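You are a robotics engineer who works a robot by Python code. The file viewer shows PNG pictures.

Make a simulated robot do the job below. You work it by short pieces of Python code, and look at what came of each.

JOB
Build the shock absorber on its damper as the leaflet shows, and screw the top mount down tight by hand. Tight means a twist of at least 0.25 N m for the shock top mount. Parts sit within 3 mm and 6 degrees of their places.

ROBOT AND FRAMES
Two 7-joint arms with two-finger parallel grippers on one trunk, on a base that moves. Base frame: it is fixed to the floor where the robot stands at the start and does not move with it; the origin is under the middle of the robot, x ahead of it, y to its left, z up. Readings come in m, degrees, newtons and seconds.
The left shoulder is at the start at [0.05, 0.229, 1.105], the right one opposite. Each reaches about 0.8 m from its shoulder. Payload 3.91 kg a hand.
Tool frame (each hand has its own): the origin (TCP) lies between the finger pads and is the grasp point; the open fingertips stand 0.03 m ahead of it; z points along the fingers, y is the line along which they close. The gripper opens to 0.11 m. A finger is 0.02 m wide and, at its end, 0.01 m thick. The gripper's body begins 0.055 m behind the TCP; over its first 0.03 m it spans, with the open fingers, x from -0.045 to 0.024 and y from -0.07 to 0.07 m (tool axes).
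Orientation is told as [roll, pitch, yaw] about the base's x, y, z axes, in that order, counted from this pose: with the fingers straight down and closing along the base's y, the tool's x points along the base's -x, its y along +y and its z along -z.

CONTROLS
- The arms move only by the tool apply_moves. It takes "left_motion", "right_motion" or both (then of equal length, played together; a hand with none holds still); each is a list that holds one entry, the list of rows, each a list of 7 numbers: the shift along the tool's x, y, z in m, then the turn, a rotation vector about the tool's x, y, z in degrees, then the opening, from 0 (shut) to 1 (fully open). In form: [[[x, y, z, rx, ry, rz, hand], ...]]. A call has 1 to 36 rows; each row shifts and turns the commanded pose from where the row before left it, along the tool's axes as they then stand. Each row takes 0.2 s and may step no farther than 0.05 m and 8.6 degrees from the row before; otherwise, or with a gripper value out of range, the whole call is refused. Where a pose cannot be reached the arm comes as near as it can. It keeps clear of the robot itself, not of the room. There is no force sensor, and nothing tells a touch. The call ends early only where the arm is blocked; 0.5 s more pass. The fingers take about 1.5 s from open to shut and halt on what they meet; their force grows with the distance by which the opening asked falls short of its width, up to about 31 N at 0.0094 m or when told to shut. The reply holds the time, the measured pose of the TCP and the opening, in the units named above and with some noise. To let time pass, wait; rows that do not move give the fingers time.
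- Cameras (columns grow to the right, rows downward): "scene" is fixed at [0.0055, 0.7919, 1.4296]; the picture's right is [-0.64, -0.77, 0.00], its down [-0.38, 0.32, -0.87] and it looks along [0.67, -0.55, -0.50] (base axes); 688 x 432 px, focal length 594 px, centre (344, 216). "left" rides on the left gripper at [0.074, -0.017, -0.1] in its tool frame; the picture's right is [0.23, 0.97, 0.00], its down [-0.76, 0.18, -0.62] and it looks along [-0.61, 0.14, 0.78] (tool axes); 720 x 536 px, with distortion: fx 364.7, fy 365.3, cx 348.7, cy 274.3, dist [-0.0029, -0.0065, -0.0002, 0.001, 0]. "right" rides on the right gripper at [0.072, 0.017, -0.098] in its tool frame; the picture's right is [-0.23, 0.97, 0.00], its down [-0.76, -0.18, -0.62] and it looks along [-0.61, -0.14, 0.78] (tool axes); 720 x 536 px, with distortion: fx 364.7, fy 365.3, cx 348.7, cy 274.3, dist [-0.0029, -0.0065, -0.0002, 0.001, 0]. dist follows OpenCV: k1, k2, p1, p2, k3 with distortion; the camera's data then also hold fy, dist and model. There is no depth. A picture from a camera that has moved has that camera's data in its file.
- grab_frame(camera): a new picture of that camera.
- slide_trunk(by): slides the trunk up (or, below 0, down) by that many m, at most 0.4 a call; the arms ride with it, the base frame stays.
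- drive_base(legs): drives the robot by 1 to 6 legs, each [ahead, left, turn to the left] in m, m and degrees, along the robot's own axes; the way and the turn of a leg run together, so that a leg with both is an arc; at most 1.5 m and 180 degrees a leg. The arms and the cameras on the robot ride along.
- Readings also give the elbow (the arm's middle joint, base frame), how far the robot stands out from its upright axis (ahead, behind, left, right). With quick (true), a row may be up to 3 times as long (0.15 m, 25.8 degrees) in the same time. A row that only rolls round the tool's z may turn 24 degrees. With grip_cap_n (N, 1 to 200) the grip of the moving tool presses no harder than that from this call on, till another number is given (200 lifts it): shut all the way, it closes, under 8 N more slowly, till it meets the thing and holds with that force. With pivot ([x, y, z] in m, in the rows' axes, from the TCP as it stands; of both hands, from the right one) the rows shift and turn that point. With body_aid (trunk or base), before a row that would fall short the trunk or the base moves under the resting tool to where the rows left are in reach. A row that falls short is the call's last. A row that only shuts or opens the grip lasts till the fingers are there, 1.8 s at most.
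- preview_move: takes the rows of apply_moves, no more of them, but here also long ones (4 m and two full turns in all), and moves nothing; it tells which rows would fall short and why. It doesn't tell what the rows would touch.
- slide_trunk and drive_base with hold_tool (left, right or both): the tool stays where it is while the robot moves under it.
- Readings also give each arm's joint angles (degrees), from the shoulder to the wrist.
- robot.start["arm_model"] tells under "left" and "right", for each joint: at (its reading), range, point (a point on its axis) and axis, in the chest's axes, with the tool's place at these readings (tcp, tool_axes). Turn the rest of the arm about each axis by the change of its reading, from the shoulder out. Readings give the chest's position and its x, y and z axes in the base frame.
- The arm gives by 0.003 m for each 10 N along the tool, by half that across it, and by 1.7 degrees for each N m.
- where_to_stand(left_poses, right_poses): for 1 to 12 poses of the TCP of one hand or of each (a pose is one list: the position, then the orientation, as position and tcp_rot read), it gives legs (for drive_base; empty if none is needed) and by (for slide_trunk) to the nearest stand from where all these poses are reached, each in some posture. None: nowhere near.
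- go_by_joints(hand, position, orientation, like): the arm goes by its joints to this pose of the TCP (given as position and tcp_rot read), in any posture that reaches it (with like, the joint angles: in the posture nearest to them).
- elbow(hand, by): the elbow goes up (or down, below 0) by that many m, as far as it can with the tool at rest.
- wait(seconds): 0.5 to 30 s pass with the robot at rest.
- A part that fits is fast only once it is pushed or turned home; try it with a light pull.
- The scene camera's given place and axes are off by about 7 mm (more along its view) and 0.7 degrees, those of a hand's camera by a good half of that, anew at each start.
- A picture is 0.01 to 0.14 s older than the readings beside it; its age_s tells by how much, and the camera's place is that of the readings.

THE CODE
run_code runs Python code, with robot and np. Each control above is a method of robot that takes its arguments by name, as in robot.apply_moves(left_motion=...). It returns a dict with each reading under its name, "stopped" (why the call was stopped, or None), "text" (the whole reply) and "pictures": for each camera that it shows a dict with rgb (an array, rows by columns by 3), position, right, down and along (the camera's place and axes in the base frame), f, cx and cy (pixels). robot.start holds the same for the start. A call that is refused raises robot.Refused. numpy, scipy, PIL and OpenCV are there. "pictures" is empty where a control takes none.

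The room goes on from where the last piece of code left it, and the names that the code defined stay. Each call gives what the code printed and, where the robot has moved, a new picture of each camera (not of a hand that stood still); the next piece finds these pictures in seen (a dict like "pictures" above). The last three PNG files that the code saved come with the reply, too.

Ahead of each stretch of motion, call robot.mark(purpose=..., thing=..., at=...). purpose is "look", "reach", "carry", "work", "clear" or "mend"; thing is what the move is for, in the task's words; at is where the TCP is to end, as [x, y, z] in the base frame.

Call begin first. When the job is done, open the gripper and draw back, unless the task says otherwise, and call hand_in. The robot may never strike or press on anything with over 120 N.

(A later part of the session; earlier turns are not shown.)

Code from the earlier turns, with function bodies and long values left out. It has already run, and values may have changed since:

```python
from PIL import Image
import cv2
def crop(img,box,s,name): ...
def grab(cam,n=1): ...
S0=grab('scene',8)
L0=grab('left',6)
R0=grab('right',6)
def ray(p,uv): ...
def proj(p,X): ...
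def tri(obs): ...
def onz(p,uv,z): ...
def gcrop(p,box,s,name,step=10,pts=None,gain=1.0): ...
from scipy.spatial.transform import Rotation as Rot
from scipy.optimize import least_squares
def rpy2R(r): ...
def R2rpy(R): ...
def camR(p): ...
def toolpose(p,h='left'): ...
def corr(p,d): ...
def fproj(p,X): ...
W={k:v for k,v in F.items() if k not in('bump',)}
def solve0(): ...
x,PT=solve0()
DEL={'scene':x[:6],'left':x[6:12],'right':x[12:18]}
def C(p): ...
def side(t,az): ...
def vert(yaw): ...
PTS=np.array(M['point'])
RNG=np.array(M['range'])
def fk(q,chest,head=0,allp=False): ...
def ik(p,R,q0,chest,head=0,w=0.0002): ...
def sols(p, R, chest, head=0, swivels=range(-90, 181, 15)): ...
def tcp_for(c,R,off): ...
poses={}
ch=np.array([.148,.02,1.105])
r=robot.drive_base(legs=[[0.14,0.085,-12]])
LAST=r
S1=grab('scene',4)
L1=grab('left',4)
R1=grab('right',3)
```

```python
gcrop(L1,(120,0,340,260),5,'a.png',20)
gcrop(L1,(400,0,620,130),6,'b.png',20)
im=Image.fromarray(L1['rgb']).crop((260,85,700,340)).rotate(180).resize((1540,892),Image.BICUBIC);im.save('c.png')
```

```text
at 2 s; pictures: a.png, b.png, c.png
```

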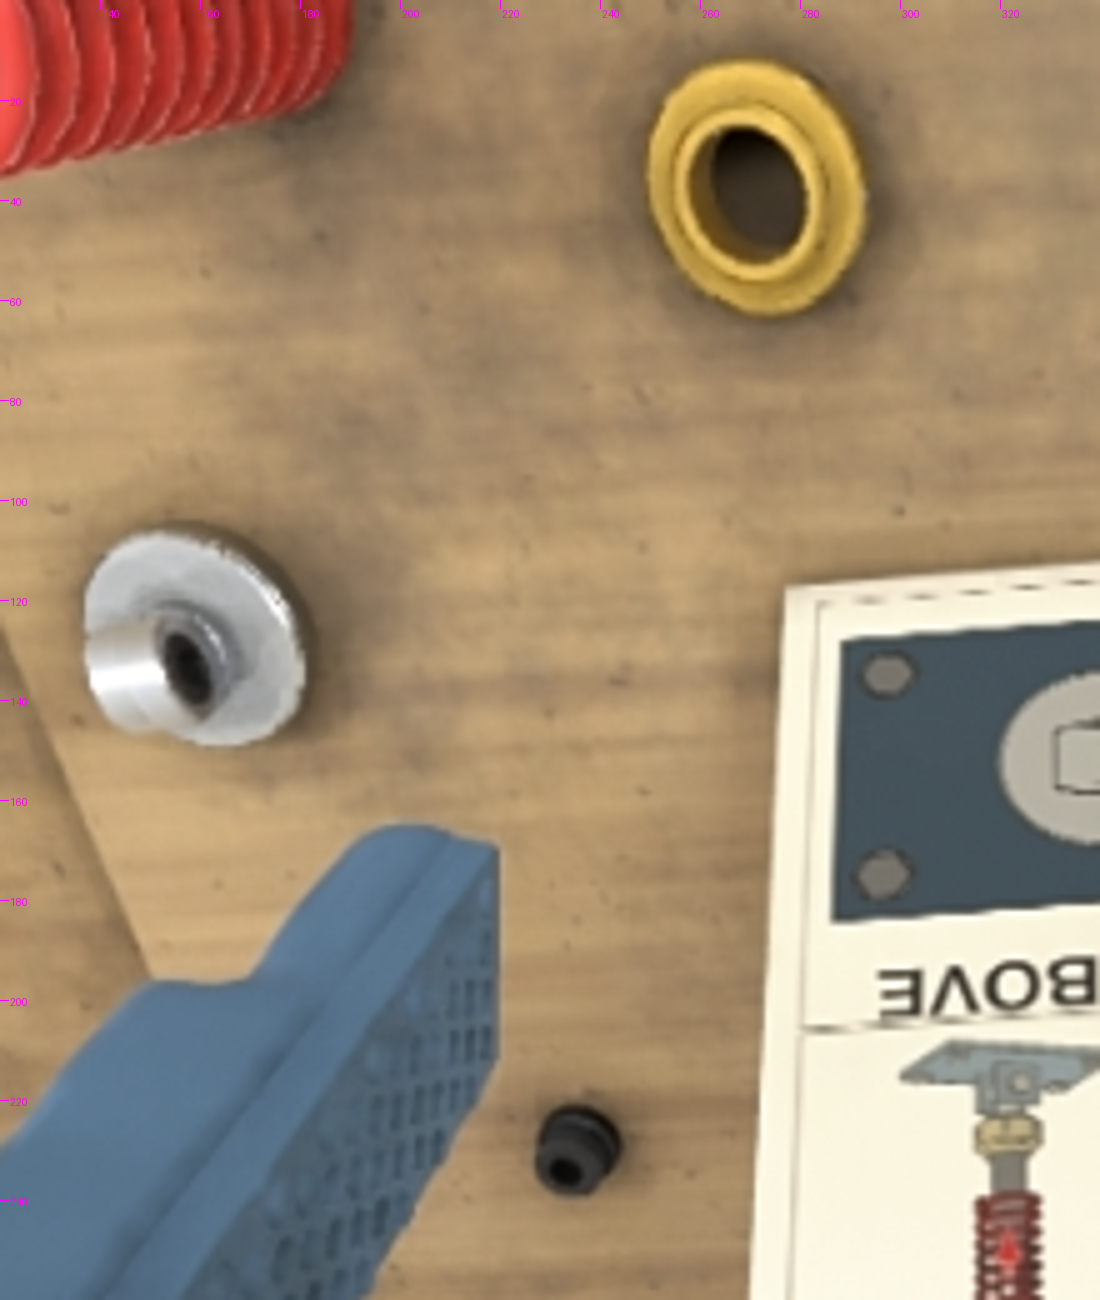

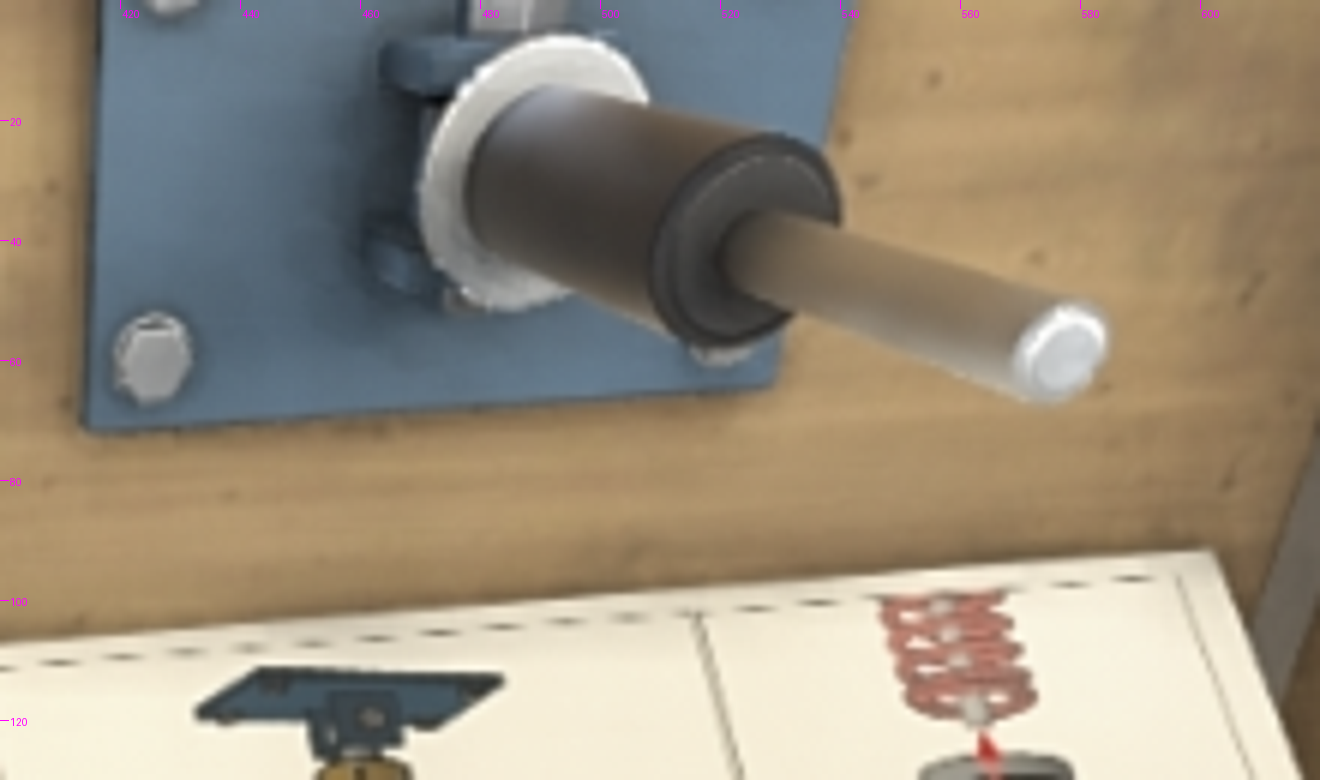

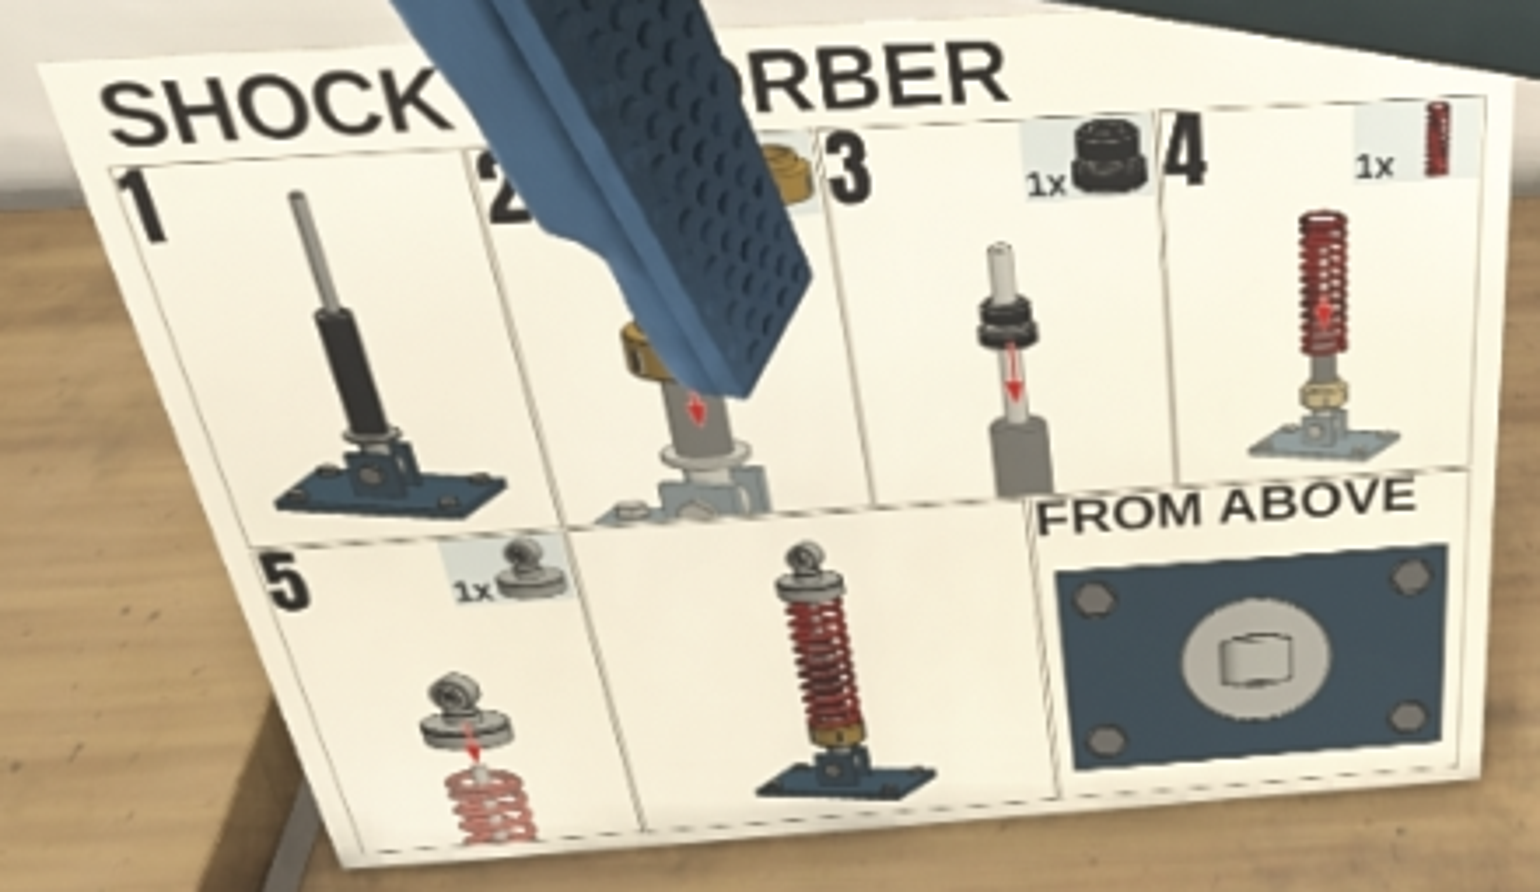

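```python
from scipy.sparse import lil_matrix
W['collar'].append((L1,(269.8,38.7)));W['bump']=[(S0,(306.8,229.6)),(L1,(233,233.8))]
W['lf_corner'].append((L1,(277.3,117.3)));W['lb1'].append((L1,(297.6,134.9)));W['lb2'].append((L1,(296.7,174.6)))
W['lb3'].append((L1,(383.7,128.6)));W['lb4'].append((L1,(387.1,168.9)));W['b_far_r'].append((L1,(425.4,59.8)))
W['tip'].append((L1,(577.5,58.7)));W['bodytop'].append((L1,(525.3,41)))
W['lf_corner2']=[(S0,(109.5,411)),(L1,(602,91.5))]
W['lf_top2']=[(S0,(25.3,216)),(L1,(689.5,322))]
TABLE=[]   # list of observation lists for points on the table plane
def BA(verbose=True):
    global DEL,PT,ZT,PD
    keys=list(W); pics={}
    for o in list(W.values())+TABLE:
        for p,uv in o: pics[id(p)]=p
    ids=list(pics); hid=[i for i in ids if pics[i]['cam']!='scene']
    X0=np.array([tri([(C(p),uv) for p,uv in W[k]])[0] for k in keys])
    T0=np.array([onz(C(o[0][0]),o[0][1],ZT)[:2] for o in TABLE]).reshape(-1,2)
    x0=np.r_[DEL['scene'],DEL['left'],DEL['right'],[0.0223,-0.0615,0.025,0.0457,0.0094,0.03,ZT],np.zeros(6*len(hid)),X0.ravel()]
    n0=25+6*len(hid)
    ob={i:([],[]) for i in ids}; tb={i:([],[]) for i in ids}
    for j,k in enumerate(keys):
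        for p,uv in W[k]: ob[id(p)][0].append(j);ob[id(p)][1].append(uv)
    for j,o in enumerate(TABLE):
        for p,uv in o: tb[id(p)][0].append(j);tb[id(p)][1].append(uv)
    Rl,tl=toolpose(L0);Rr,tr=toolpose(R0,'right')
    def back(c,uv,z):
        uv=np.array(uv,float); x=(uv[:,0]-c['cx'])/c['f'];y=(uv[:,1]-c['cy'])/c.get('fy',c['f'])
        if 'dist' in c:
            k1,k2,p1,p2,_=c['dist'];x0_,y0_=x,y
            for _ in range(3):
                r2=x*x+y*y;g=1+k1*r2+k2*r2*r2
                x,y=(x0_-2*p1*x*y-p2*(r2+2*x*x))/g,(y0_-p1*(r2+2*y*y)-2*p2*x*y)/g
        d=x[:,None]*c['right']+y[:,None]*c['down']+c['along']; s=(z-c['position'][2])/d[:,2]
        return c['position']+d*s[:,None],s/c['f']
    def res(x,parts=False):
        D={'scene':x[:6],'left':x[6:12],'right':x[12:18]}; sx,sz,y1,y2,fw,fz,zt=x[18:25]
        pd=dict(zip(hid,x[25:n0].reshape(-1,6)))
        Cc={i:corr(p,D[p['cam']]+pd.get(i,0)) for i,p in pics.items()}
        X=x[n0:].reshape(-1,3)
        r=[x[:3]/0.007,x[3:6]/0.009,x[6:9]/0.004,x[9:12]/0.005,x[12:15]/0.004,x[15:18]/0.005,[(sx-0.023)/0.002,(fw-0.0095)/0.001,(fz-0.03)/0.0005,(zt-0.752)/0.02]]
        r.append((x[25:n0].reshape(-1,6)/[.0003,.0003,.0003,.0008,.0008,.0008]).ravel())
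        pr=np.concatenate(r); r=[]
        for i in ids:
            if ob[i][0]: r.append(((fproj(Cc[i],X[ob[i][0]])-ob[i][1])/0.5).ravel())
        mr=np.concatenate(r); r=[]
        if TABLE:
            acc=np.zeros((len(TABLE),2));ws=np.zeros(len(TABLE));bs={}
            for i in ids:
                if tb[i][0]:
                    B,sg=back(Cc[i],tb[i][1],zt);bs[i]=(B[:,:2],sg);np.add.at(acc,tb[i][0],B[:,:2]/sg[:,None]**2);np.add.at(ws,tb[i][0],1/sg**2)
            acc/=ws[:,None]
            for i,(B,sg) in bs.items(): r.append(((B-acc[tb[i][0]])/sg[:,None]/0.5).ravel())
        tr_=np.concatenate(r) if r else np.zeros(0); r=[]
        scr=np.array([[sx,y,sz] for y in(y2,y1,-y1,-y2)])
        tips=np.array([[fw,-.055,fz],[-fw,-.055,fz],[fw,.055,fz],[-fw,.055,fz]])
        cs,cl,cr=corr(S0,D['scene']),corr(L0,D['left']),corr(R0,D['right'])
        r.append((fproj(cs,scr@Rl.T+tl)-[(362,115.5),(377.5,111.5),(413.7,100.7),(428.2,96.5)]).ravel()/0.6)
        r.append((fproj(cl,scr@Rl.T+tl)-[(606.5,403.5),(512,390),(247,351),(121.5,332)]).ravel()/1)
        r.append((fproj(cr,scr@Rr.T+tr)-[(578,351.5),(458,368),(206,402.5),(117.5,414.5)]).ravel()/1)
        r.append((fproj(cl,tips@Rl.T+tl)-[(220,169),(219.5,211),(487,226.5),(469,263)]).ravel()/1.5)
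        r.append((fproj(cr,tips@Rr.T+tr)-[(222.5,238.5),(239.5,273),(483.5,183),(484,223)]).ravel()/1.5)
        r.append((fproj(cs,tips[:2]@Rl.T+tl)-[(420,171.5),(407.7,166.5)]).ravel()/1.5)
        gr=np.concatenate(r)
        return (pr,mr,tr_,gr) if parts else np.r_[pr,mr,tr_,gr]
    s=least_squares(res,x0,loss='soft_l1',x_scale=0.003,max_nfev=30);x=s.x
    DEL={'scene':x[:6],'left':x[6:12],'right':x[12:18]};PT=dict(zip(keys,x[n0:].reshape(-1,3)));ZT=x[24]
    PD=dict(zip(hid,x[25:n0].reshape(-1,6)))
    if verbose:
        cov=np.linalg.pinv(s.jac.T@s.jac);sd=np.sqrt(np.diag(cov))
        print('rms/max',[(round(float(np.sqrt(np.mean(a**2))),2),round(float(abs(a).max()),1)) for a in res(x,True) if len(a)])
        print(x[:18].reshape(3,6),'\nleft sd',sd[6:12],'\n',x[18:25],'zt sd',sd[24])
        for j,(k,v) in enumerate(PT.items()):
            if not k.startswith('l') and k not in('rustnut','steelnut','washer'): print(k,v,(sd[n0+3*j:n0+3*j+3]*1000).round(1))
ZT=0.752
def ortho(p,box,res=0.001,z=None):
    z=ZT if z is None else z
    xs=np.arange(box[0],box[1],res);ys=np.arange(box[2],box[3],res)
    G=np.stack([*np.meshgrid(xs,ys,indexing='ij'),np.full((len(xs),len(ys)),z)],-1).reshape(-1,3)
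    c=C(p);uv=fproj(c,G);front=(G-c['position'])@c['along']>0.02
    n=np.hypot((G-c['position'])@c['right'],(G-c['position'])@c['down'])/np.maximum((G-c['position'])@c['along'],1e-3)
    uv[~front|(n>1.5)]=-100
    m=(uv-0.5).astype(np.float32).reshape(len(xs),len(ys),2)
    return cv2.remap(p['rgb'],m[...,0],m[...,1],cv2.INTER_CUBIC,borderValue=0)
def woodmask(im):
    h=cv2.cvtColor(cv2.GaussianBlur(im,(0,0),1.5),cv2.COLOR_RGB2HSV).astype(int)
    return (h[...,0]>=10)&(h[...,0]<=24)&(h[...,1]>45)&(h[...,1]<135)&(h[...,2]>70)
BOX=(0.46,1.0,0.06,0.66)
def match_table(a,b,res=0.001,hw=14,sr=7,step=22,thr=0.72):
    A,B=ortho(a,BOX,res),ortho(b,BOX,res);ma,mb=woodmask(A),woodmask(B)
    def hp(I):
        g=np.log(I.astype(np.float32).mean(2)+5);return cv2.GaussianBlur(g,(0,0),0.9)-cv2.GaussianBlur(g,(0,0),4)
    ga,gb=hp(A),hp(B);out=[];e=hw+sr
    for i in range(e+3,A.shape[0]-e-3,step):
        for j in range(e+3,A.shape[1]-e-3,step):
            if ma[i-e:i+e+1,j-e:j+e+1].mean()<0.995 or mb[i-e:i+e+1,j-e:j+e+1].mean()<0.995: continue
            t=ga[i-hw:i+hw+1,j-hw:j+hw+1];cc=cv2.matchTemplate(gb[i-e:i+e+1,j-e:j+e+1],t,cv2.TM_CCOEFF_NORMED)
            u,v=np.unravel_index(cc.argmax(),cc.shape)
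            if cc[u,v]<thr or min(u,v)==0 or max(u,v)==2*sr: continue
            cu=2*cc[u,v]-cc[u-1,v]-cc[u+1,v];cvv=2*cc[u,v]-cc[u,v-1]-cc[u,v+1]
            if min(cu,cvv)<0.04: continue
            du=u-sr+(cc[u+1,v]-cc[u-1,v])/2/cu;dv=v-sr+(cc[u,v+1]-cc[u,v-1])/2/cvv
            Xa=np.array([BOX[0]+i*res,BOX[2]+j*res,ZT]);Xb=Xa+[du*res,dv*res,0]
            out.append([(a,fproj(C(a),Xa)[0]),(b,fproj(C(b),Xb)[0])])
    return out
BA(False)
m=match_table(L0,L1);print(len(m));TABLE+=m
m=match_table(L0,S0,thr=0.65);print(len(m));TABLE+=m
BA()
Image.fromarray(np.hstack([ortho(L0,BOX),ortho(L1,BOX),ortho(S0,BOX)])).save('a.png')
```

```text
19
108
rms/max [(0.74, 2.3), (0.49, 2.3), (0.09, 0.3), (0.52, 1.6)]
[[-0.0073 -0.0081  0.0163  0.0071 -0.0039 -0.0096]
 [-0.0013  0.0002 -0.0029 -0.0025 -0.0097 -0.0011]
 [ 0.0003 -0.0027 -0.0075 -0.0009 -0.003  -0.0006]] 
left sd [0.0003 0.0005 0.0007 0.0023 0.0023 0.0016] 
 [ 0.0223 -0.0615  0.0251  0.0457  0.0093  0.0301  0.7567] zt sd 0.0018944184543710793
b_near_r [0.608  0.4255 0.768 ] [1.3 1.1 2.1]
b_near_l [0.5994 0.5393 0.7689] [1.5 1.3 2.3]
b_far_r [0.6717 0.43   0.7683] [1.3 1.1 2. ]
b_far_l [0.6635 0.5436 0.7681] [1.7 1.4 2.4]
tip [0.6358 0.4855 1.0039] [0.8 0.9 1.3]
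bodytop [0.6358 0.4851 0.9134] [1.  1.  1.6]
collar [0.6496 0.2476 0.7856] [1.3 1.1 2.4]
springtop [0.6077 0.1364 0.9172] [2.  2.  2.7]
mount [0.7551 0.0833 0.7705] [2.  1.2 2.3]
tcorner [0.4691 0.0016 0.7526] [1.6 1.1 2.4]
bump [0.9146 0.1552 0.7803] [3.1 2.2 3.4]
at 2 s; pictures: a.png
```

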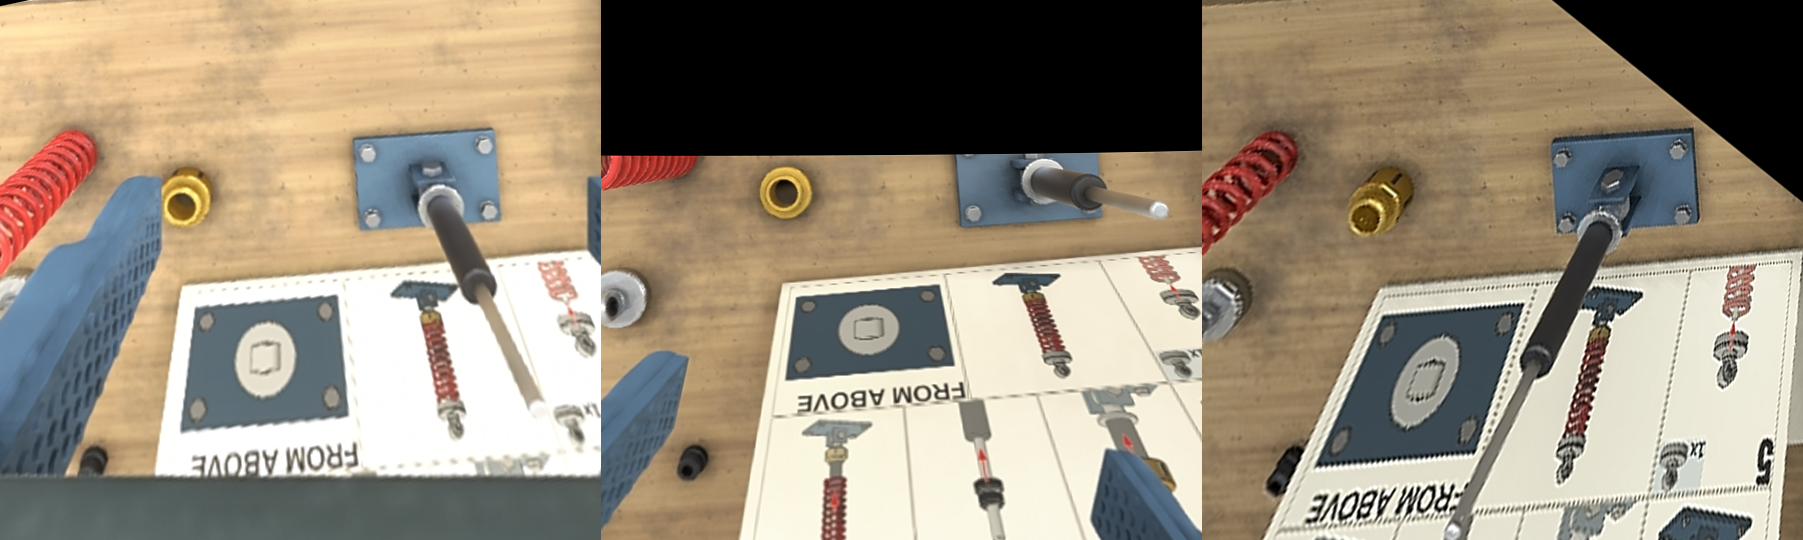

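```python
from scipy.interpolate import PchipInterpolator, CubicSpline
def ori(t,az): return side(t,az)   # az continuous; vertical with yaw y == side(0,y+180)
def mkpath(wps,n,ease=0.18):
    # wps: (s, pos, tilt, az, grip), smooth interpolation in s
    s=np.array([w[0] for w in wps],float);V=np.array([list(w[1])+[w[2],w[3],w[4]] for w in wps],float)
    f=PchipInterpolator(s,V); u=np.linspace(0,1,2001)
    v=np.minimum(1,np.minimum(u,1-u)/ease+0.15);cs=np.r_[0,np.cumsum((v[1:]+v[:-1])/2)];cs/=cs[-1]
    out=[]
    for k in range(1,n+1):
        a=f(s[0]+(s[-1]-s[0])*np.interp(k/n,u,cs));out.append((a[:3],ori(a[3],a[4]),float(np.clip(a[5],0,1))))
    return out
def torows(path,p0,R0_):
    rows=[];p,R=np.array(p0),R0_
    for p2,R2,g in path:
        rows.append([*map(float,R.T@(p2-p)),*map(float,np.degrees(Rot.from_matrix(R.T@R2).as_rotvec())),g]);p,R=p2,R2
    a=np.array(rows);print('rows',len(a),'max step',np.linalg.norm(a[:,:3],axis=1).max().round(4),np.linalg.norm(a[:,3:6],axis=1).max().round(1))
    return rows
Rc,pc=toolpose(L1);CMD=[pc,Rc]
def go(path,preview=False,**kw):
    global CMD,LAST
    rows=torows(path,*CMD)
    if preview:
        r=robot.preview_move(left_motion=[rows]);print(r['text']);return r
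    r=robot.apply_moves(left_motion=[rows],**kw);LAST=r
    CMD=[path[-1][0],path[-1][1]]
    print('stopped',r['stopped'],'t',r['time_s'],'q',r['left_joint angles'],'w',r['left_width'],'elbow',r['left_elbow'],'chest',r['chest position'])
    print('err mm',((np.array(r['left_position'])-CMD[0])*1000).round(1),'rot',np.degrees(Rot.from_matrix(rpy2R(r['left_tcp_rot'])@CMD[1].T).as_rotvec()).round(2))
    if r['stopped'] or 'short' in r['text']: print(r['text'])
    return r
def look(n=3):
    p=grab('left',n);p['cam']='left';return p
def scene(n=3):
    p=grab('scene',n);p['cam']='scene';return p
Rg=side(60,-15);cg=np.array([0.6496,0.2476,ZT+0.018]);pg=tcp_for(cg,Rg,0.017)
pre=pg+np.array([-0.04,0.011,0.055])
path=mkpath([(0,pc,0,167.7,1),(0.5,[0.64,0.31,1.03],22,76,0.85),(1,pre,60,-15,0.72)],30)
r=go(path,True)
```

```text
rows 30 max step 0.0166 7.7
every row is in reach
at 2 s; pictures: scene
```

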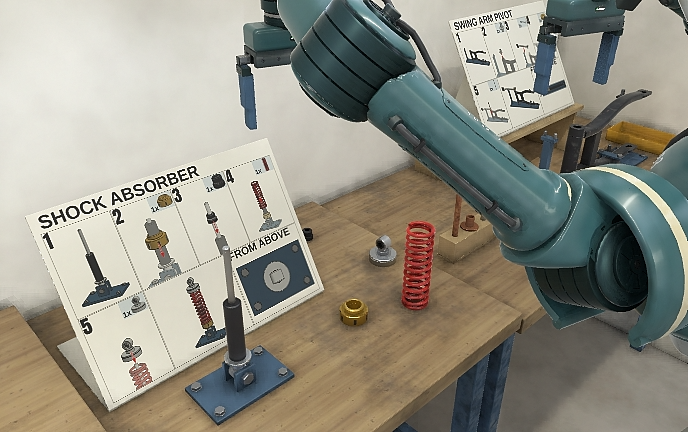

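```python
def handpts(g):
    P=[]
    w=g*0.055
    for x in(-.01,.01):
        for z in np.linspace(-.05,.03,9):
            for y in(w,w+(0.01 if z>0.005 else 0.016)): P+=[(x,y,z),(x,-y,z)]
    for x in np.linspace(-.045,.024,4):
        for y in np.linspace(-.07,.07,9):
            for z in(-.055,-.085,-.11): P.append((x,y,z))
    for a in np.linspace(0,6.28,12):
        for z in(-.13,-.16,-.19,-.23): P.append((.05*np.cos(a),.05*np.sin(a),z))
    for d in np.array(np.meshgrid([-1,1],[-1,1],[-1,1])).T.reshape(-1,3): P.append(np.array([.082,-.019,-.11])+d*.018)
    return np.array(P)
lfn=np.cross(PT['lf_corner2']-PT['lf_corner'],PT['lf_top2']-PT['lf_corner2'])
def dcyl(P,c,r,top):
    dr=np.hypot(P[:,0]-c[0],P[:,1]-c[1])-r;dz=P[:,2]-top
    return np.where((dr<0)&(dz<0),np.maximum(dr,dz),np.hypot(np.maximum(dr,0),np.maximum(dz,0))).min()
def dleaf(P):
    a=PT['lf_corner'];e1=PT['lf_corner2']-a;e2=PT['lf_top2']-PT['lf_corner2']
    e3=np.array([e2[0]*1.3,e2[1]*1.3,0]);best=9
    for e in(e2,e3):
        u=np.clip((P-a)@e1/(e1@e1),0,1);v=np.clip((P-a)@e/(e@e),0,1)
        best=min(best,np.linalg.norm(P-a-u[:,None]*e1-v[:,None]*e,axis=1).min())
    return best
OBS={'spring':([.6077,.1364],.026,.92),'rod':([.636,.4853],.006,1.005),'body':([.636,.4853],.014,.915),'mount':([.755,.083],.028,.81),'rust':([.70,-.07],.01,.96)}
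def clear(path):
    out={}
    for p,R,g in path:
        P=handpts(g)@R.T+p
        d={k:dcyl(P,*v) for k,v in OBS.items()};d['leaf']=dleaf(P);d['table']=P[:,2].min()-ZT
        for k in d: out[k]=min(out.get(k,9),d[k])
    return {k:round(float(v),3) for k,v in out.items()}
cl=clear(path);print(cl,clear([(pg,Rg,0.72)]),PT['lf_corner'],PT['lf_top2'])
if min(cl.values())>0.015:
    robot.mark(purpose='reach',thing='gold spring collar',at=[float(v) for v in pg])
    r=go(path);L2=look();print(toolpose(L2)[1]-CMD[0])
```

```text
{'spring': 0.042, 'rod': 0.131, 'body': 0.126, 'mount': 0.162, 'rust': 0.266, 'leaf': 0.118, 'table': 0.058} {'spring': 0.036, 'rod': 0.15, 'body': 0.142, 'mount': 0.124, 'rust': 0.26, 'leaf': 0.06, 'table': 0.003} [0.7407 0.2433 0.7641] [0.8539 0.6737 1.0229]
rows 30 max step 0.0166 7.7
stopped None t 8.7 q [-65.0, 120.7, 11.0, 137.7, -22.4, -65.5, -50.4] w 0.079 elbow [0.4516, 0.5077, 1.1551] chest [0.1486, 0.0691, 1.1054]
err mm [-0.7  0.4 -0.3] rot [ 0.14 -0.04 -0.04]
[ 0.0002  0.0004 -0.0009]
at 9 s; pictures: scene, left
```

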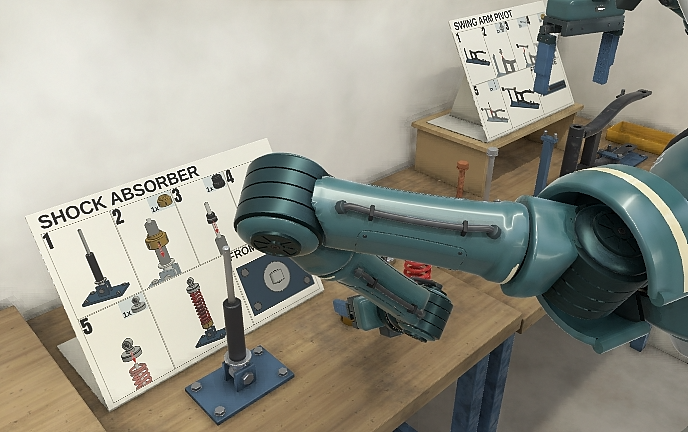

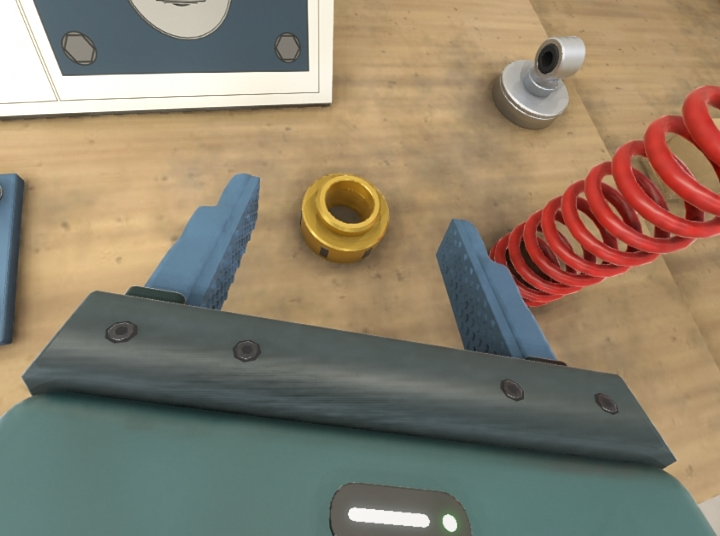

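```python
gcrop(L2,(285,160,405,275),9,'a.png',10)
gcrop(L2,(480,25,600,140),9,'b.png',10)
gcrop(L2,(40,10,350,130),4.5,'c.png',20)
print(fproj(C(L2),np.array([PT[k] for k in('collar','lb1','lb3','lf_corner','mount')])))
```

```text
[[348.776  204.1846]
 [287.0661  48.6215]
 [ 79.7194  49.6861]
 [330.6723 102.6706]
 [533.9246  89.365 ]]
at 9 s; pictures: a.png, b.png, c.png
```

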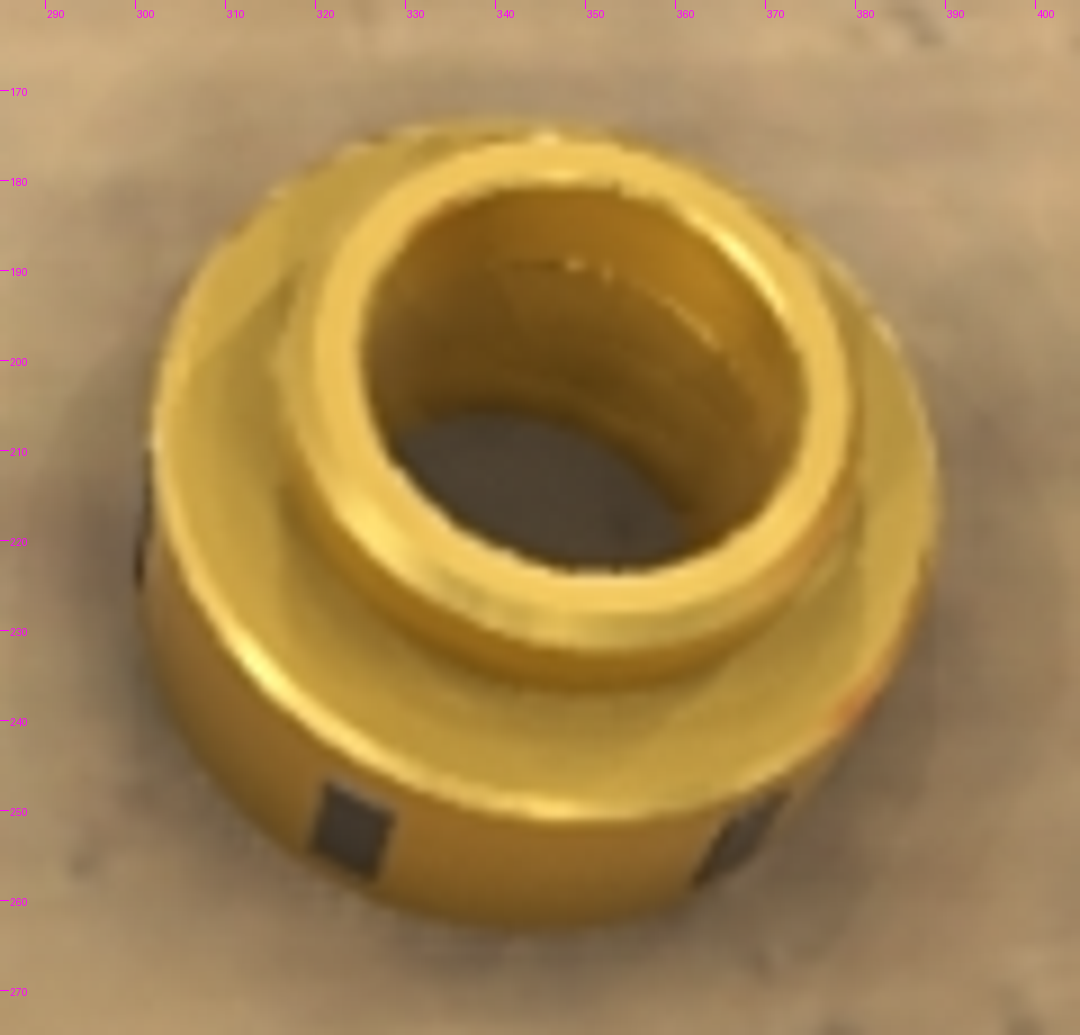

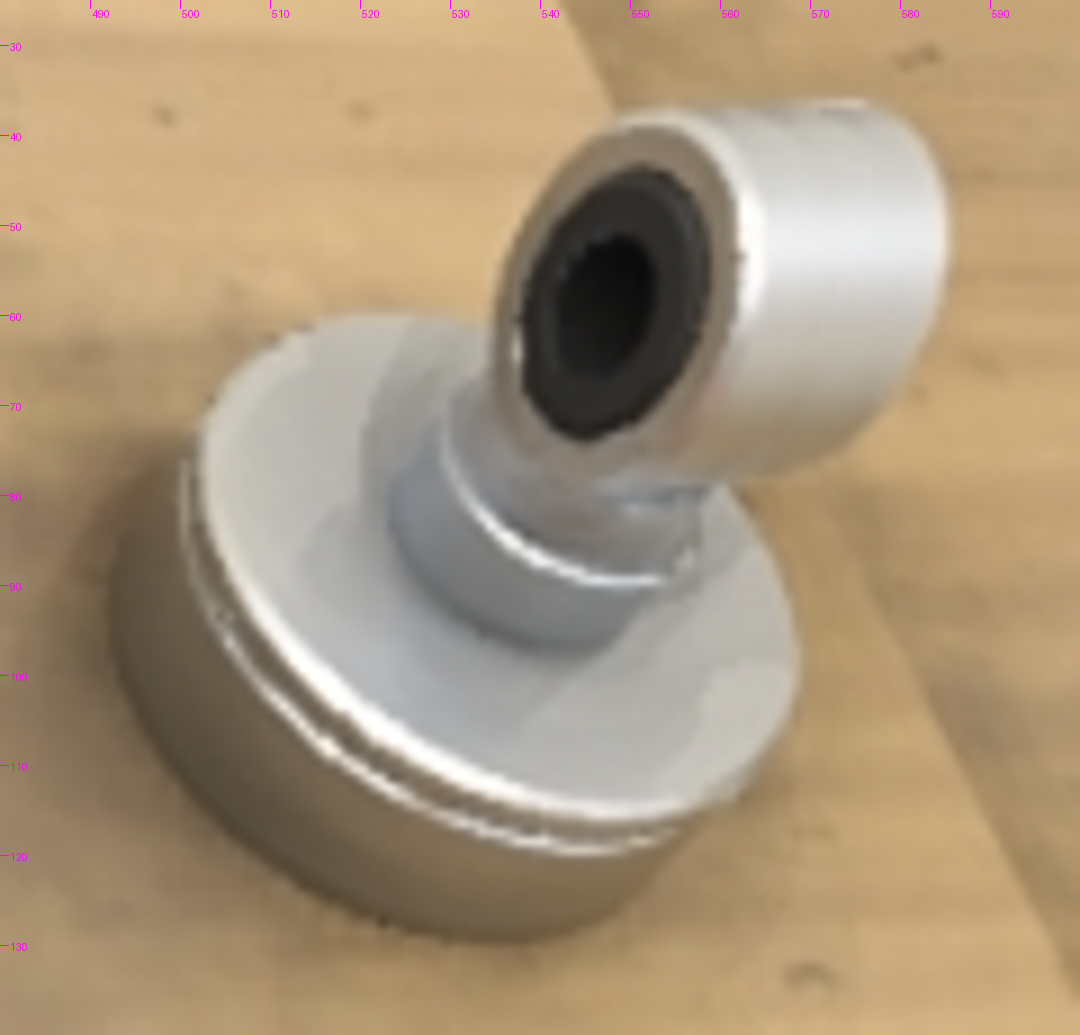

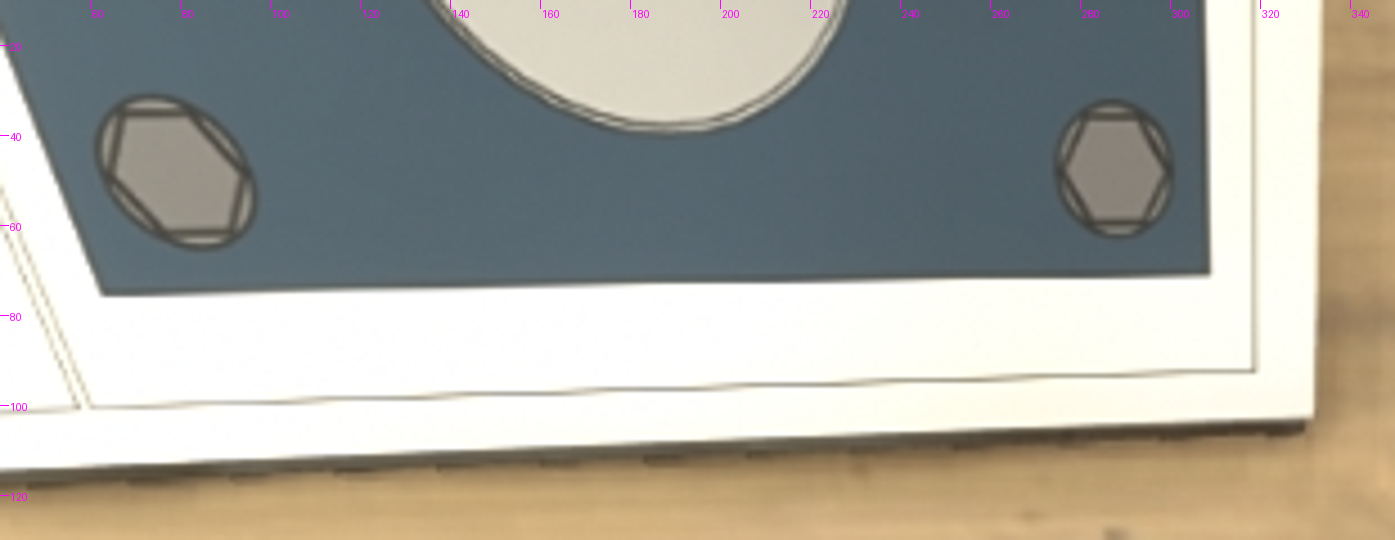

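```python
W['collar'].append((L2,(349.8,201.4)));W['lb1'].append((L2,(287.6,47.6)));W['lb3'].append((L2,(79.2,48.4)));W['lf_corner'].append((L2,(331.8,102.5)))
del W['mount']
for a in(L0,L1):
    m=match_table(a,L2,step=16);print(len(m));TABLE+=m
BA()
def circ(c,r,z=None,n=48,R=None):
    a=np.linspace(0,2*np.pi,n,endpoint=False);P=np.stack([r*np.cos(a),r*np.sin(a),0*a],1)
    if R is not None:P=P@R.T
    return P+np.array([c[0],c[1],c[2] if z is None else z])
def CP(p): return corr(p,DEL[p['cam']]+PD.get(id(p),0))
def fitcirc(c,uvs,z):
    P=np.array([onz(c,uv,z) for uv in uvs])[:,:2]
    s=least_squares(lambda x:np.linalg.norm(P-x[:2],axis=1)-x[2],np.r_[P.mean(0),0.01]);return s.x,np.abs(s.fun).max().round(5)
def px(box,s,pts): return [(box[0]+x/s,box[1]+y/s) for x,y in pts]
c2=CP(L2);b=(285,160)
print('bore',fitcirc(c2,px(b,9,[(361,345),(400,245),(550,184),(700,228),(790,335),(808,410),(750,528),(610,574),(480,545),(395,465)]),PT['collar'][2]))
for z in(.775,.777,.779): print('outer',z,fitcirc(c2,px(b,9,[(152,440),(200,265),(330,155),(480,118),(880,315),(942,500),(800,755),(570,824),(330,755),(200,615)]),z))
print('foot',fitcirc(c2,px(b,9,[(140,620),(190,735),(300,850),(420,910),(550,928),(680,895)]),ZT))
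print('borefoot',fitcirc(c2,px(b,9,[(395,450),(440,420),(510,412),(580,432),(640,475),(690,540)]),ZT))
b=(480,25)
print('mountfoot',fitcirc(c2,px(b,9,[(110,600),(140,720),(230,840),(360,920),(500,943),(600,910),(150,485)]),ZT))
for z in(.772,.775,.778): print('mounttop',z,fitcirc(c2,px(b,9,[(198,470),(250,360),(380,315),(760,535),(800,660),(740,785),(620,820),(450,785),(300,680),(215,560)]),z))
```

```text
16
68
rms/max [(0.77, 2.3), (0.51, 2.3), (0.1, 0.7), (0.55, 2.0)]
[[-0.0073 -0.0085  0.0161  0.0072 -0.004  -0.0103]
 [-0.0014  0.0007 -0.0031 -0.0022 -0.0088 -0.0016]
 [ 0.0003 -0.0023 -0.0078 -0.001  -0.003  -0.001 ]] 
left sd [0.0002 0.0004 0.0007 0.0011 0.0011 0.0015] 
 [ 0.022  -0.0619  0.0251  0.0458  0.0093  0.0298  0.757 ] zt sd 0.0008853823994482784
b_near_r [0.6079 0.4254 0.7685] [1.  0.7 1.3]
b_near_l [0.5993 0.5392 0.7692] [1.2 0.8 1.7]
b_far_r [0.6717 0.43   0.7687] [0.8 0.6 1.3]
b_far_l [0.6634 0.5436 0.7683] [1.3 0.8 1.7]
tip [0.6358 0.4855 1.0042] [0.6 0.6 0.9]
bodytop [0.6358 0.4851 0.9137] [0.7 0.6 1.2]
collar [0.65   0.2475 0.7868] [0.8 0.5 1.3]
springtop [0.6081 0.1362 0.9175] [1.9 1.8 2.4]
tcorner [0.4692 0.0015 0.7533] [1.4 1.  2. ]
bump [0.915  0.1554 0.7806] [2.4 1.6 2.8]
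bore (array([0.6499, 0.2473, 0.0135]), np.float64(0.00024))
outer 0.775 (array([0.6513, 0.2469, 0.0253]), np.float64(0.00043))
outer 0.777 (array([0.6501, 0.2475, 0.025 ]), np.float64(0.00042))
outer 0.779 (array([0.649 , 0.248 , 0.0247]), np.float64(0.00042))
foot (array([0.652 , 0.2465, 0.0253]), np.float64(0.0002))
borefoot (array([0.6524, 0.2459, 0.0126]), np.float64(0.0003))
mountfoot (array([0.7563, 0.0822, 0.0281]), np.float64(0.00073))
mounttop 0.772 (array([0.7554, 0.0824, 0.0282]), np.float64(0.00041))
mounttop 0.775 (array([0.752 , 0.0859, 0.0277]), np.float64(0.0004))
mounttop 0.778 (array([0.7486, 0.0894, 0.0273]), np.float64(0.00039))
at 9 s; pictures: none, as the robot has not moved
```

```python
def lin(p1,R1,g1,n,g0=None,p0=None,R0_=None):
    p0=CMD[0] if p0 is None else p0;R0_=CMD[1] if R0_ is None else R0_
    g0=g1 if g0 is None else g0
    rv=Rot.from_matrix(R1@R0_.T).as_rotvec();out=[]
    for k in range(1,n+1):
        u=k/n;u=0.5*u+0.5*(3*u*u-2*u**3)
        out.append((p0+(np.array(p1)-p0)*u,Rot.from_rotvec(rv*u).as_matrix()@R0_,g0+(g1-g0)*u))
    return out
cg=np.array([0.6502,0.2473,0.7755]);pg=tcp_for(cg,Rg,0.018)
path=lin(pg,Rg,0.62,7,0.72)
print(clear(path))
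r=go(path,True)
if 'every row' in r['text']:
    r=go(path+[(pg,Rg,0.62),(pg,Rg,0.0)])
    L3=look();print(toolpose(L3)[1]-CMD[0])
```

```text
{'spring': 0.036, 'rod': 0.15, 'body': 0.142, 'mount': 0.127, 'rust': 0.265, 'leaf': 0.063, 'table': 0.004}
rows 7 max step 0.012 0.0
left hand would fall short: row 4, 5, 6, 7 (row 4: joint 1, 2 at its end (1 is at the shoulder); short by 0.013 m and 0.0 degrees; another posture of the arm reaches the last pose; with body_aid the robot looks for a place from which the rows are in reach)
at 9 s; pictures: scene
```

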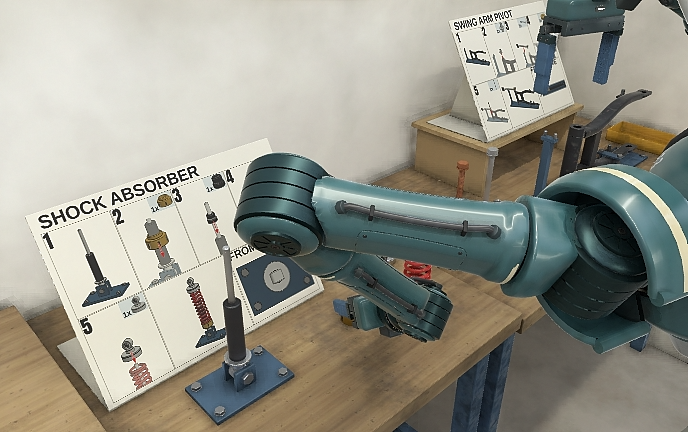

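```python
r=robot.elbow(hand='left',by=-0.15);print(r['text'])
r=go(path,True)
```

```text
time_s: 9.4
left_position: [0.5948, 0.2629, 0.8379]
left_tcp_rot: [-0.3, 60.0, 164.8]
left_width: 0.079
left_joint angles: [-67.1, 117.9, 13.8, 137.4, -22.3, -64.4, -53.4]
left_elbow: [0.4438, 0.5146, 1.1468]
left hand out of reach, approached as far as the arm can: row 1
right_position: [0.4851, -0.0351, 1.1915]
right_tcp_rot: [0.1, 0.1, -12.4]
right_width: 0.11
right_joint angles: [115.9, 15.8, -68.9, 91.6, -61.5, 115.0, -93.0]
right_elbow: [0.3983, -0.2894, 1.2464]
trunk travel left (down, up): [-0.325, 0.178]
robot x, y, heading: [0.1468, 0.0676, -12.4]
stands out: [0.428, 0.295, 0.574, 0.361]
chest position: [0.148, 0.0683, 1.1066]
chest axes: [[0.9768, -0.2141, -0.0001], [0.2141, 0.9768, 0.0001], [0.0001, -0.0002, 1.0]]
rows 7 max step 0.012 0.0
left hand would fall short: row 4, 5, 6, 7 (row 4: joint 1, 2 at its end (1 is at the shoulder); short by 0.013 m and 0.0 degrees; another posture of the arm reaches the last pose; with body_aid the robot looks for a place from which the rows are in reach)
at 9 s; pictures: scene
```

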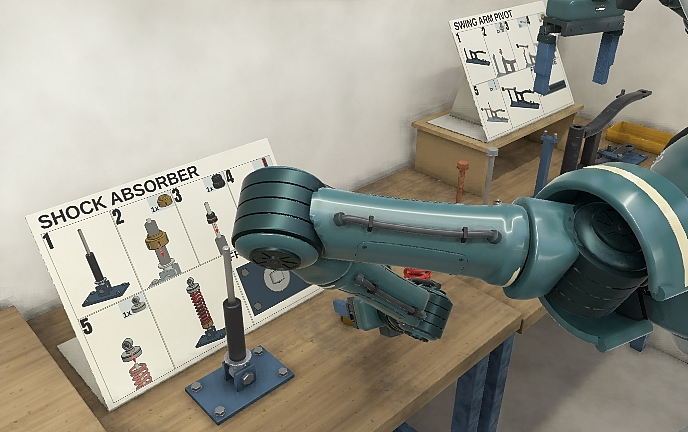

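```python
HEAD=-12.35
for zc in(1.05,1.01):
    ch=np.array([.148,.0683,zc]);print('=== trunk',zc)
    for k,(p,R) in {'collar':(pg,Rg),'rodhi':poses['rodhi'],'rodlo':poses['rodlo'],'bump':poses['bump']}.items():
        d,rs=sols(p,R,ch,HEAD,range(60,181,15));print(k,round(d,3))
        last=None
        for sw,q,m,E in rs:
            if q[5]<0 and (last is None or abs(q-last).max()>1): print('  ',sw,q.round(),round(m),E.round(2));last=q
```

```text
=== trunk 1.05
collar 0.287
   60 [ -11.   51.  -13.  132.    4.  -52. -132.] 12 [0.28 0.52 0.85]
   75 [  -3.   63.  -26.  132.   -1.  -51. -114.] 12 [0.31 0.55 0.9 ]
   90 [ 21.  74. -55. 132.  -6. -52. -97.] 12 [0.35 0.56 0.96]
   105 [  73.   75. -112.  132.  -11.  -54.  -80.] 12 [0.4  0.55 1.01]
   135 [-65. 126.  15. 132. -17. -61. -48.] 1 [0.47 0.48 1.11]
   150 [-61. 139.   6. 132. -18. -65. -33.] 5 [0.5  0.43 1.15]
rodhi 0.28
   60 [ 150.  110. -118.  133.   48.  -87. -132.] 11 [0.27 0.58 0.97]
   75 [ 107.  107.  -83.  133.   52.  -77. -123.] 11 [0.24 0.59 1.03]
   90 [  69.  112.  -54.  133.   55.  -65. -114.] 11 [0.22 0.59 1.1 ]
   105 [  47.  122.  -41.  133.   55.  -54. -105.] 11 [0.2  0.57 1.16]
   120 [ 33. 132. -36. 133.  54. -42. -94.] 11 [0.2  0.53 1.23]
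   135 [ 23. 144. -35. 133.  48. -32. -80.] 3 [0.21 0.49 1.28]
rodlo 0.294
   90 [ 119.  114. -140.  130.    6.  -56.  -99.] 7 [0.22 0.58 0.98]
   105 [  87.  105. -116.  130.    2.  -55.  -82.] 14 [0.25 0.59 1.04]
   120 [ 32. 104. -69. 130.  -1. -55. -65.] 14 [0.29 0.58 1.1 ]
   135 [ -4. 112. -42. 130.  -5. -55. -49.] 14 [0.33 0.56 1.15]
   150 [-22. 123. -33. 130.  -9. -57. -32.] 14 [0.38 0.53 1.19]
   165 [-33. 134. -31. 130. -11. -59. -16.] 13 [0.42 0.48 1.22]
   180 [-42. 146. -32. 130. -13. -62.  -1.] 1 [0.46 0.42 1.22]
bump 0.567
   60 [  65.   21.  -58.   51.   32.  -60. -137.] 35 [0.53 0.31 0.93]
   75 [  71.   23.  -74.   51.   42.  -56. -131.] 41 [0.54 0.32 0.96]
   90 [  78.   24.  -90.   51.   52.  -51. -126.] 46 [0.55 0.33 0.99]
   105 [  85.   23. -107.   51.   63.  -46. -121.] 40 [0.55 0.32 1.02]
   120 [  91.   21. -123.   51.   74.  -39. -117.] 24 [0.56 0.31 1.05]
   135 [  96.   17. -138.   51.   85.  -33. -115.] 9 [0.56 0.29 1.07]
=== trunk 1.01
collar 0.265
   60 [  -8.   53.  -10.  136.   11.  -58. -134.] 8 [0.29 0.52 0.82]
   75 [  -1.   66.  -22.  136.    7.  -56. -117.] 8 [0.32 0.55 0.88]
   90 [  26.   77.  -54.  136.    2.  -54. -100.] 8 [0.36 0.56 0.94]
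   105 [  92.   77. -124.  136.   -3.  -55.  -83.] 8 [0.39 0.56 1.  ]
   120 [-60. 113.  23. 136.  -8. -56. -66.] 6 [0.43 0.53 1.06]
   135 [-53. 127.  10. 136. -12. -58. -49.] 8 [0.46 0.49 1.11]
   150 [-51. 140.   2. 136. -14. -61. -33.] 7 [0.48 0.43 1.15]
rodhi 0.295
   60 [ 148.  104. -110.  130.   54.  -90. -132.] 14 [0.29 0.58 0.96]
   75 [  92.  105.  -63.  130.   59.  -79. -125.] 14 [0.25 0.59 1.02]
   90 [  61.  114.  -39.  130.   63.  -67. -118.] 14 [0.22 0.58 1.08]
   105 [  44.  125.  -32.  130.   65.  -54. -111.] 14 [0.2  0.56 1.14]
   120 [  34.  136.  -31.  130.   66.  -42. -103.] 11 [0.19 0.52 1.2 ]
rodlo 0.279
   60 [ 147.  132. -144.  133.   18.  -66. -132.] 3 [0.2  0.53 0.83]
   75 [ 133.  122. -139.  133.   17.  -62. -118.] 8 [0.2  0.57 0.9 ]
   90 [ 110.  112. -125.  133.   15.  -58. -102.] 11 [0.22 0.59 0.96]
   105 [ 72. 107. -96. 133.  11. -55. -86.] 11 [0.24 0.59 1.03]
   120 [ 30. 110. -62. 133.   6. -53. -68.] 11 [0.27 0.58 1.09]
   135 [  4. 118. -44. 133.   1. -52. -51.] 11 [0.31 0.55 1.15]
   150 [-12. 129. -37. 133.  -4. -52. -33.] 11 [0.35 0.51 1.19]
   165 [-24. 140. -35. 133.  -9. -54. -16.] 7 [0.4  0.46 1.21]
bump 0.56
   60 [  68.   22.  -57.   55.   34.  -65. -138.] 34 [0.54 0.32 0.91]
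   75 [  74.   25.  -74.   55.   44.  -60. -132.] 40 [0.54 0.33 0.94]
   90 [  82.   26.  -90.   55.   55.  -55. -127.] 45 [0.55 0.34 0.97]
   105 [  89.   25. -107.   55.   65.  -49. -122.] 40 [0.55 0.33 1.  ]
   120 [  96.   22. -123.   55.   76.  -42. -119.] 24 [0.55 0.32 1.03]
   135 [ 102.   18. -138.   55.   89.  -35. -118.] 9 [0.55 0.3  1.06]
at 9 s; pictures: none, as the robot has not moved
```

```python
r=robot.slide_trunk(by=-0.09,hold_tool='left');print(r['text'])
L2b=look();Rc,pc=toolpose(L2b);print(pc-CMD[0],np.degrees(Rot.from_matrix(Rc@CMD[1].T).as_rotvec()))
r=go(path,True)
```

```text
time_s: 10.7
left_position: [0.5945, 0.2627, 0.8384]
left_tcp_rot: [-0.4, 60.0, 164.8]
left_width: 0.079
left_joint angles: [-50.2, 114.9, 6.4, 143.2, -14.8, -60.4, -59.2]
left_elbow: [0.4192, 0.5284, 1.1302]
left hand out of reach, approached as far as the arm can: row 1
right_position: [0.4845, -0.0352, 1.1471]
right_tcp_rot: [0.1, 0.1, -12.4]
right_width: 0.11
right_joint angles: [116.0, 15.8, -68.8, 91.5, -61.5, 115.1, -93.0]
right_elbow: [0.3987, -0.2871, 1.2001]
trunk travel left (down, up): [-0.28, 0.223]
robot x, y, heading: [0.1468, 0.0676, -12.4]
stands out: [0.428, 0.295, 0.582, 0.361]
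chest position: [0.1481, 0.0682, 1.0608]
chest axes: [[0.9768, -0.2141, 0.0001], [0.2141, 0.9768, 0.0], [-0.0001, 0.0, 1.0]]
[-0.      0.0002 -0.0004] [0.2101 0.0467 0.0734]
rows 7 max step 0.012 0.0
every row is in reach
at 11 s; pictures: scene, right
```

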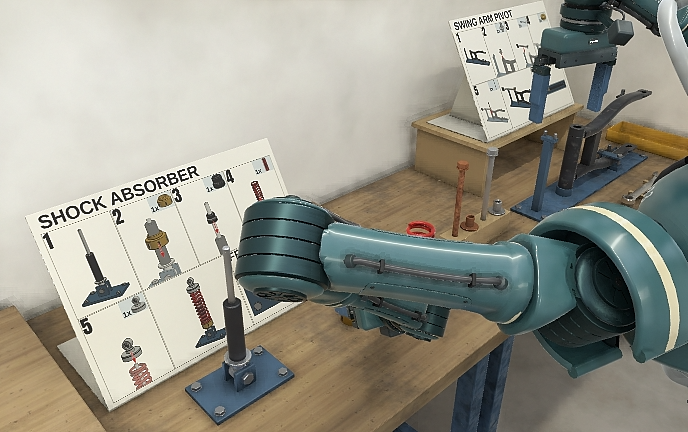

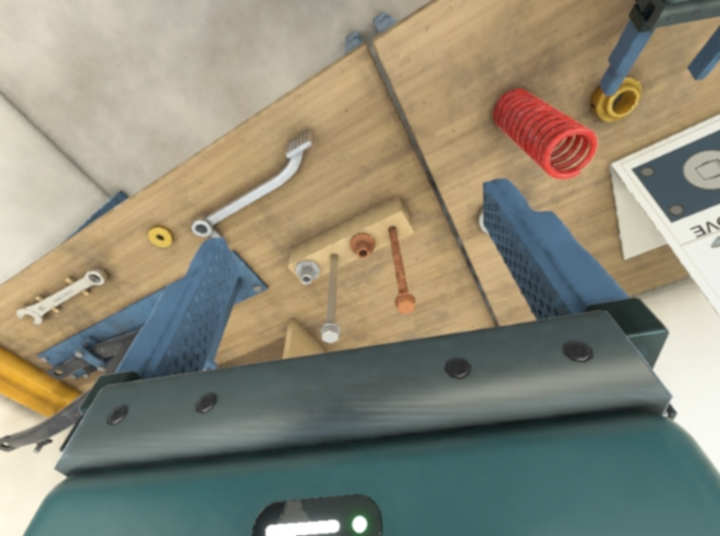

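```python
r=go(path+[(pg,Rg,0.62),(pg,Rg,0.0)])
L3=look();Rc,pc=toolpose(L3);print(pc-CMD[0],np.degrees(Rot.from_matrix(Rc@CMD[1].T).as_rotvec()))
```

```text
rows 9 max step 0.012 0.0
stopped None t 13.6 q [-67.2, 129.4, 14.1, 130.1, -18.5, -63.0, -43.6] w 0.0481 elbow [0.4828, 0.4728, 1.1199] chest [0.1482, 0.0682, 1.0611]
err mm [-1.9  0.7 -0.9] rot [ 0.07 -0.12  0.17]
[-0.0004  0.0014 -0.    ] [ 0.1506 -0.2161  0.0376]
at 14 s; pictures: scene, left
```

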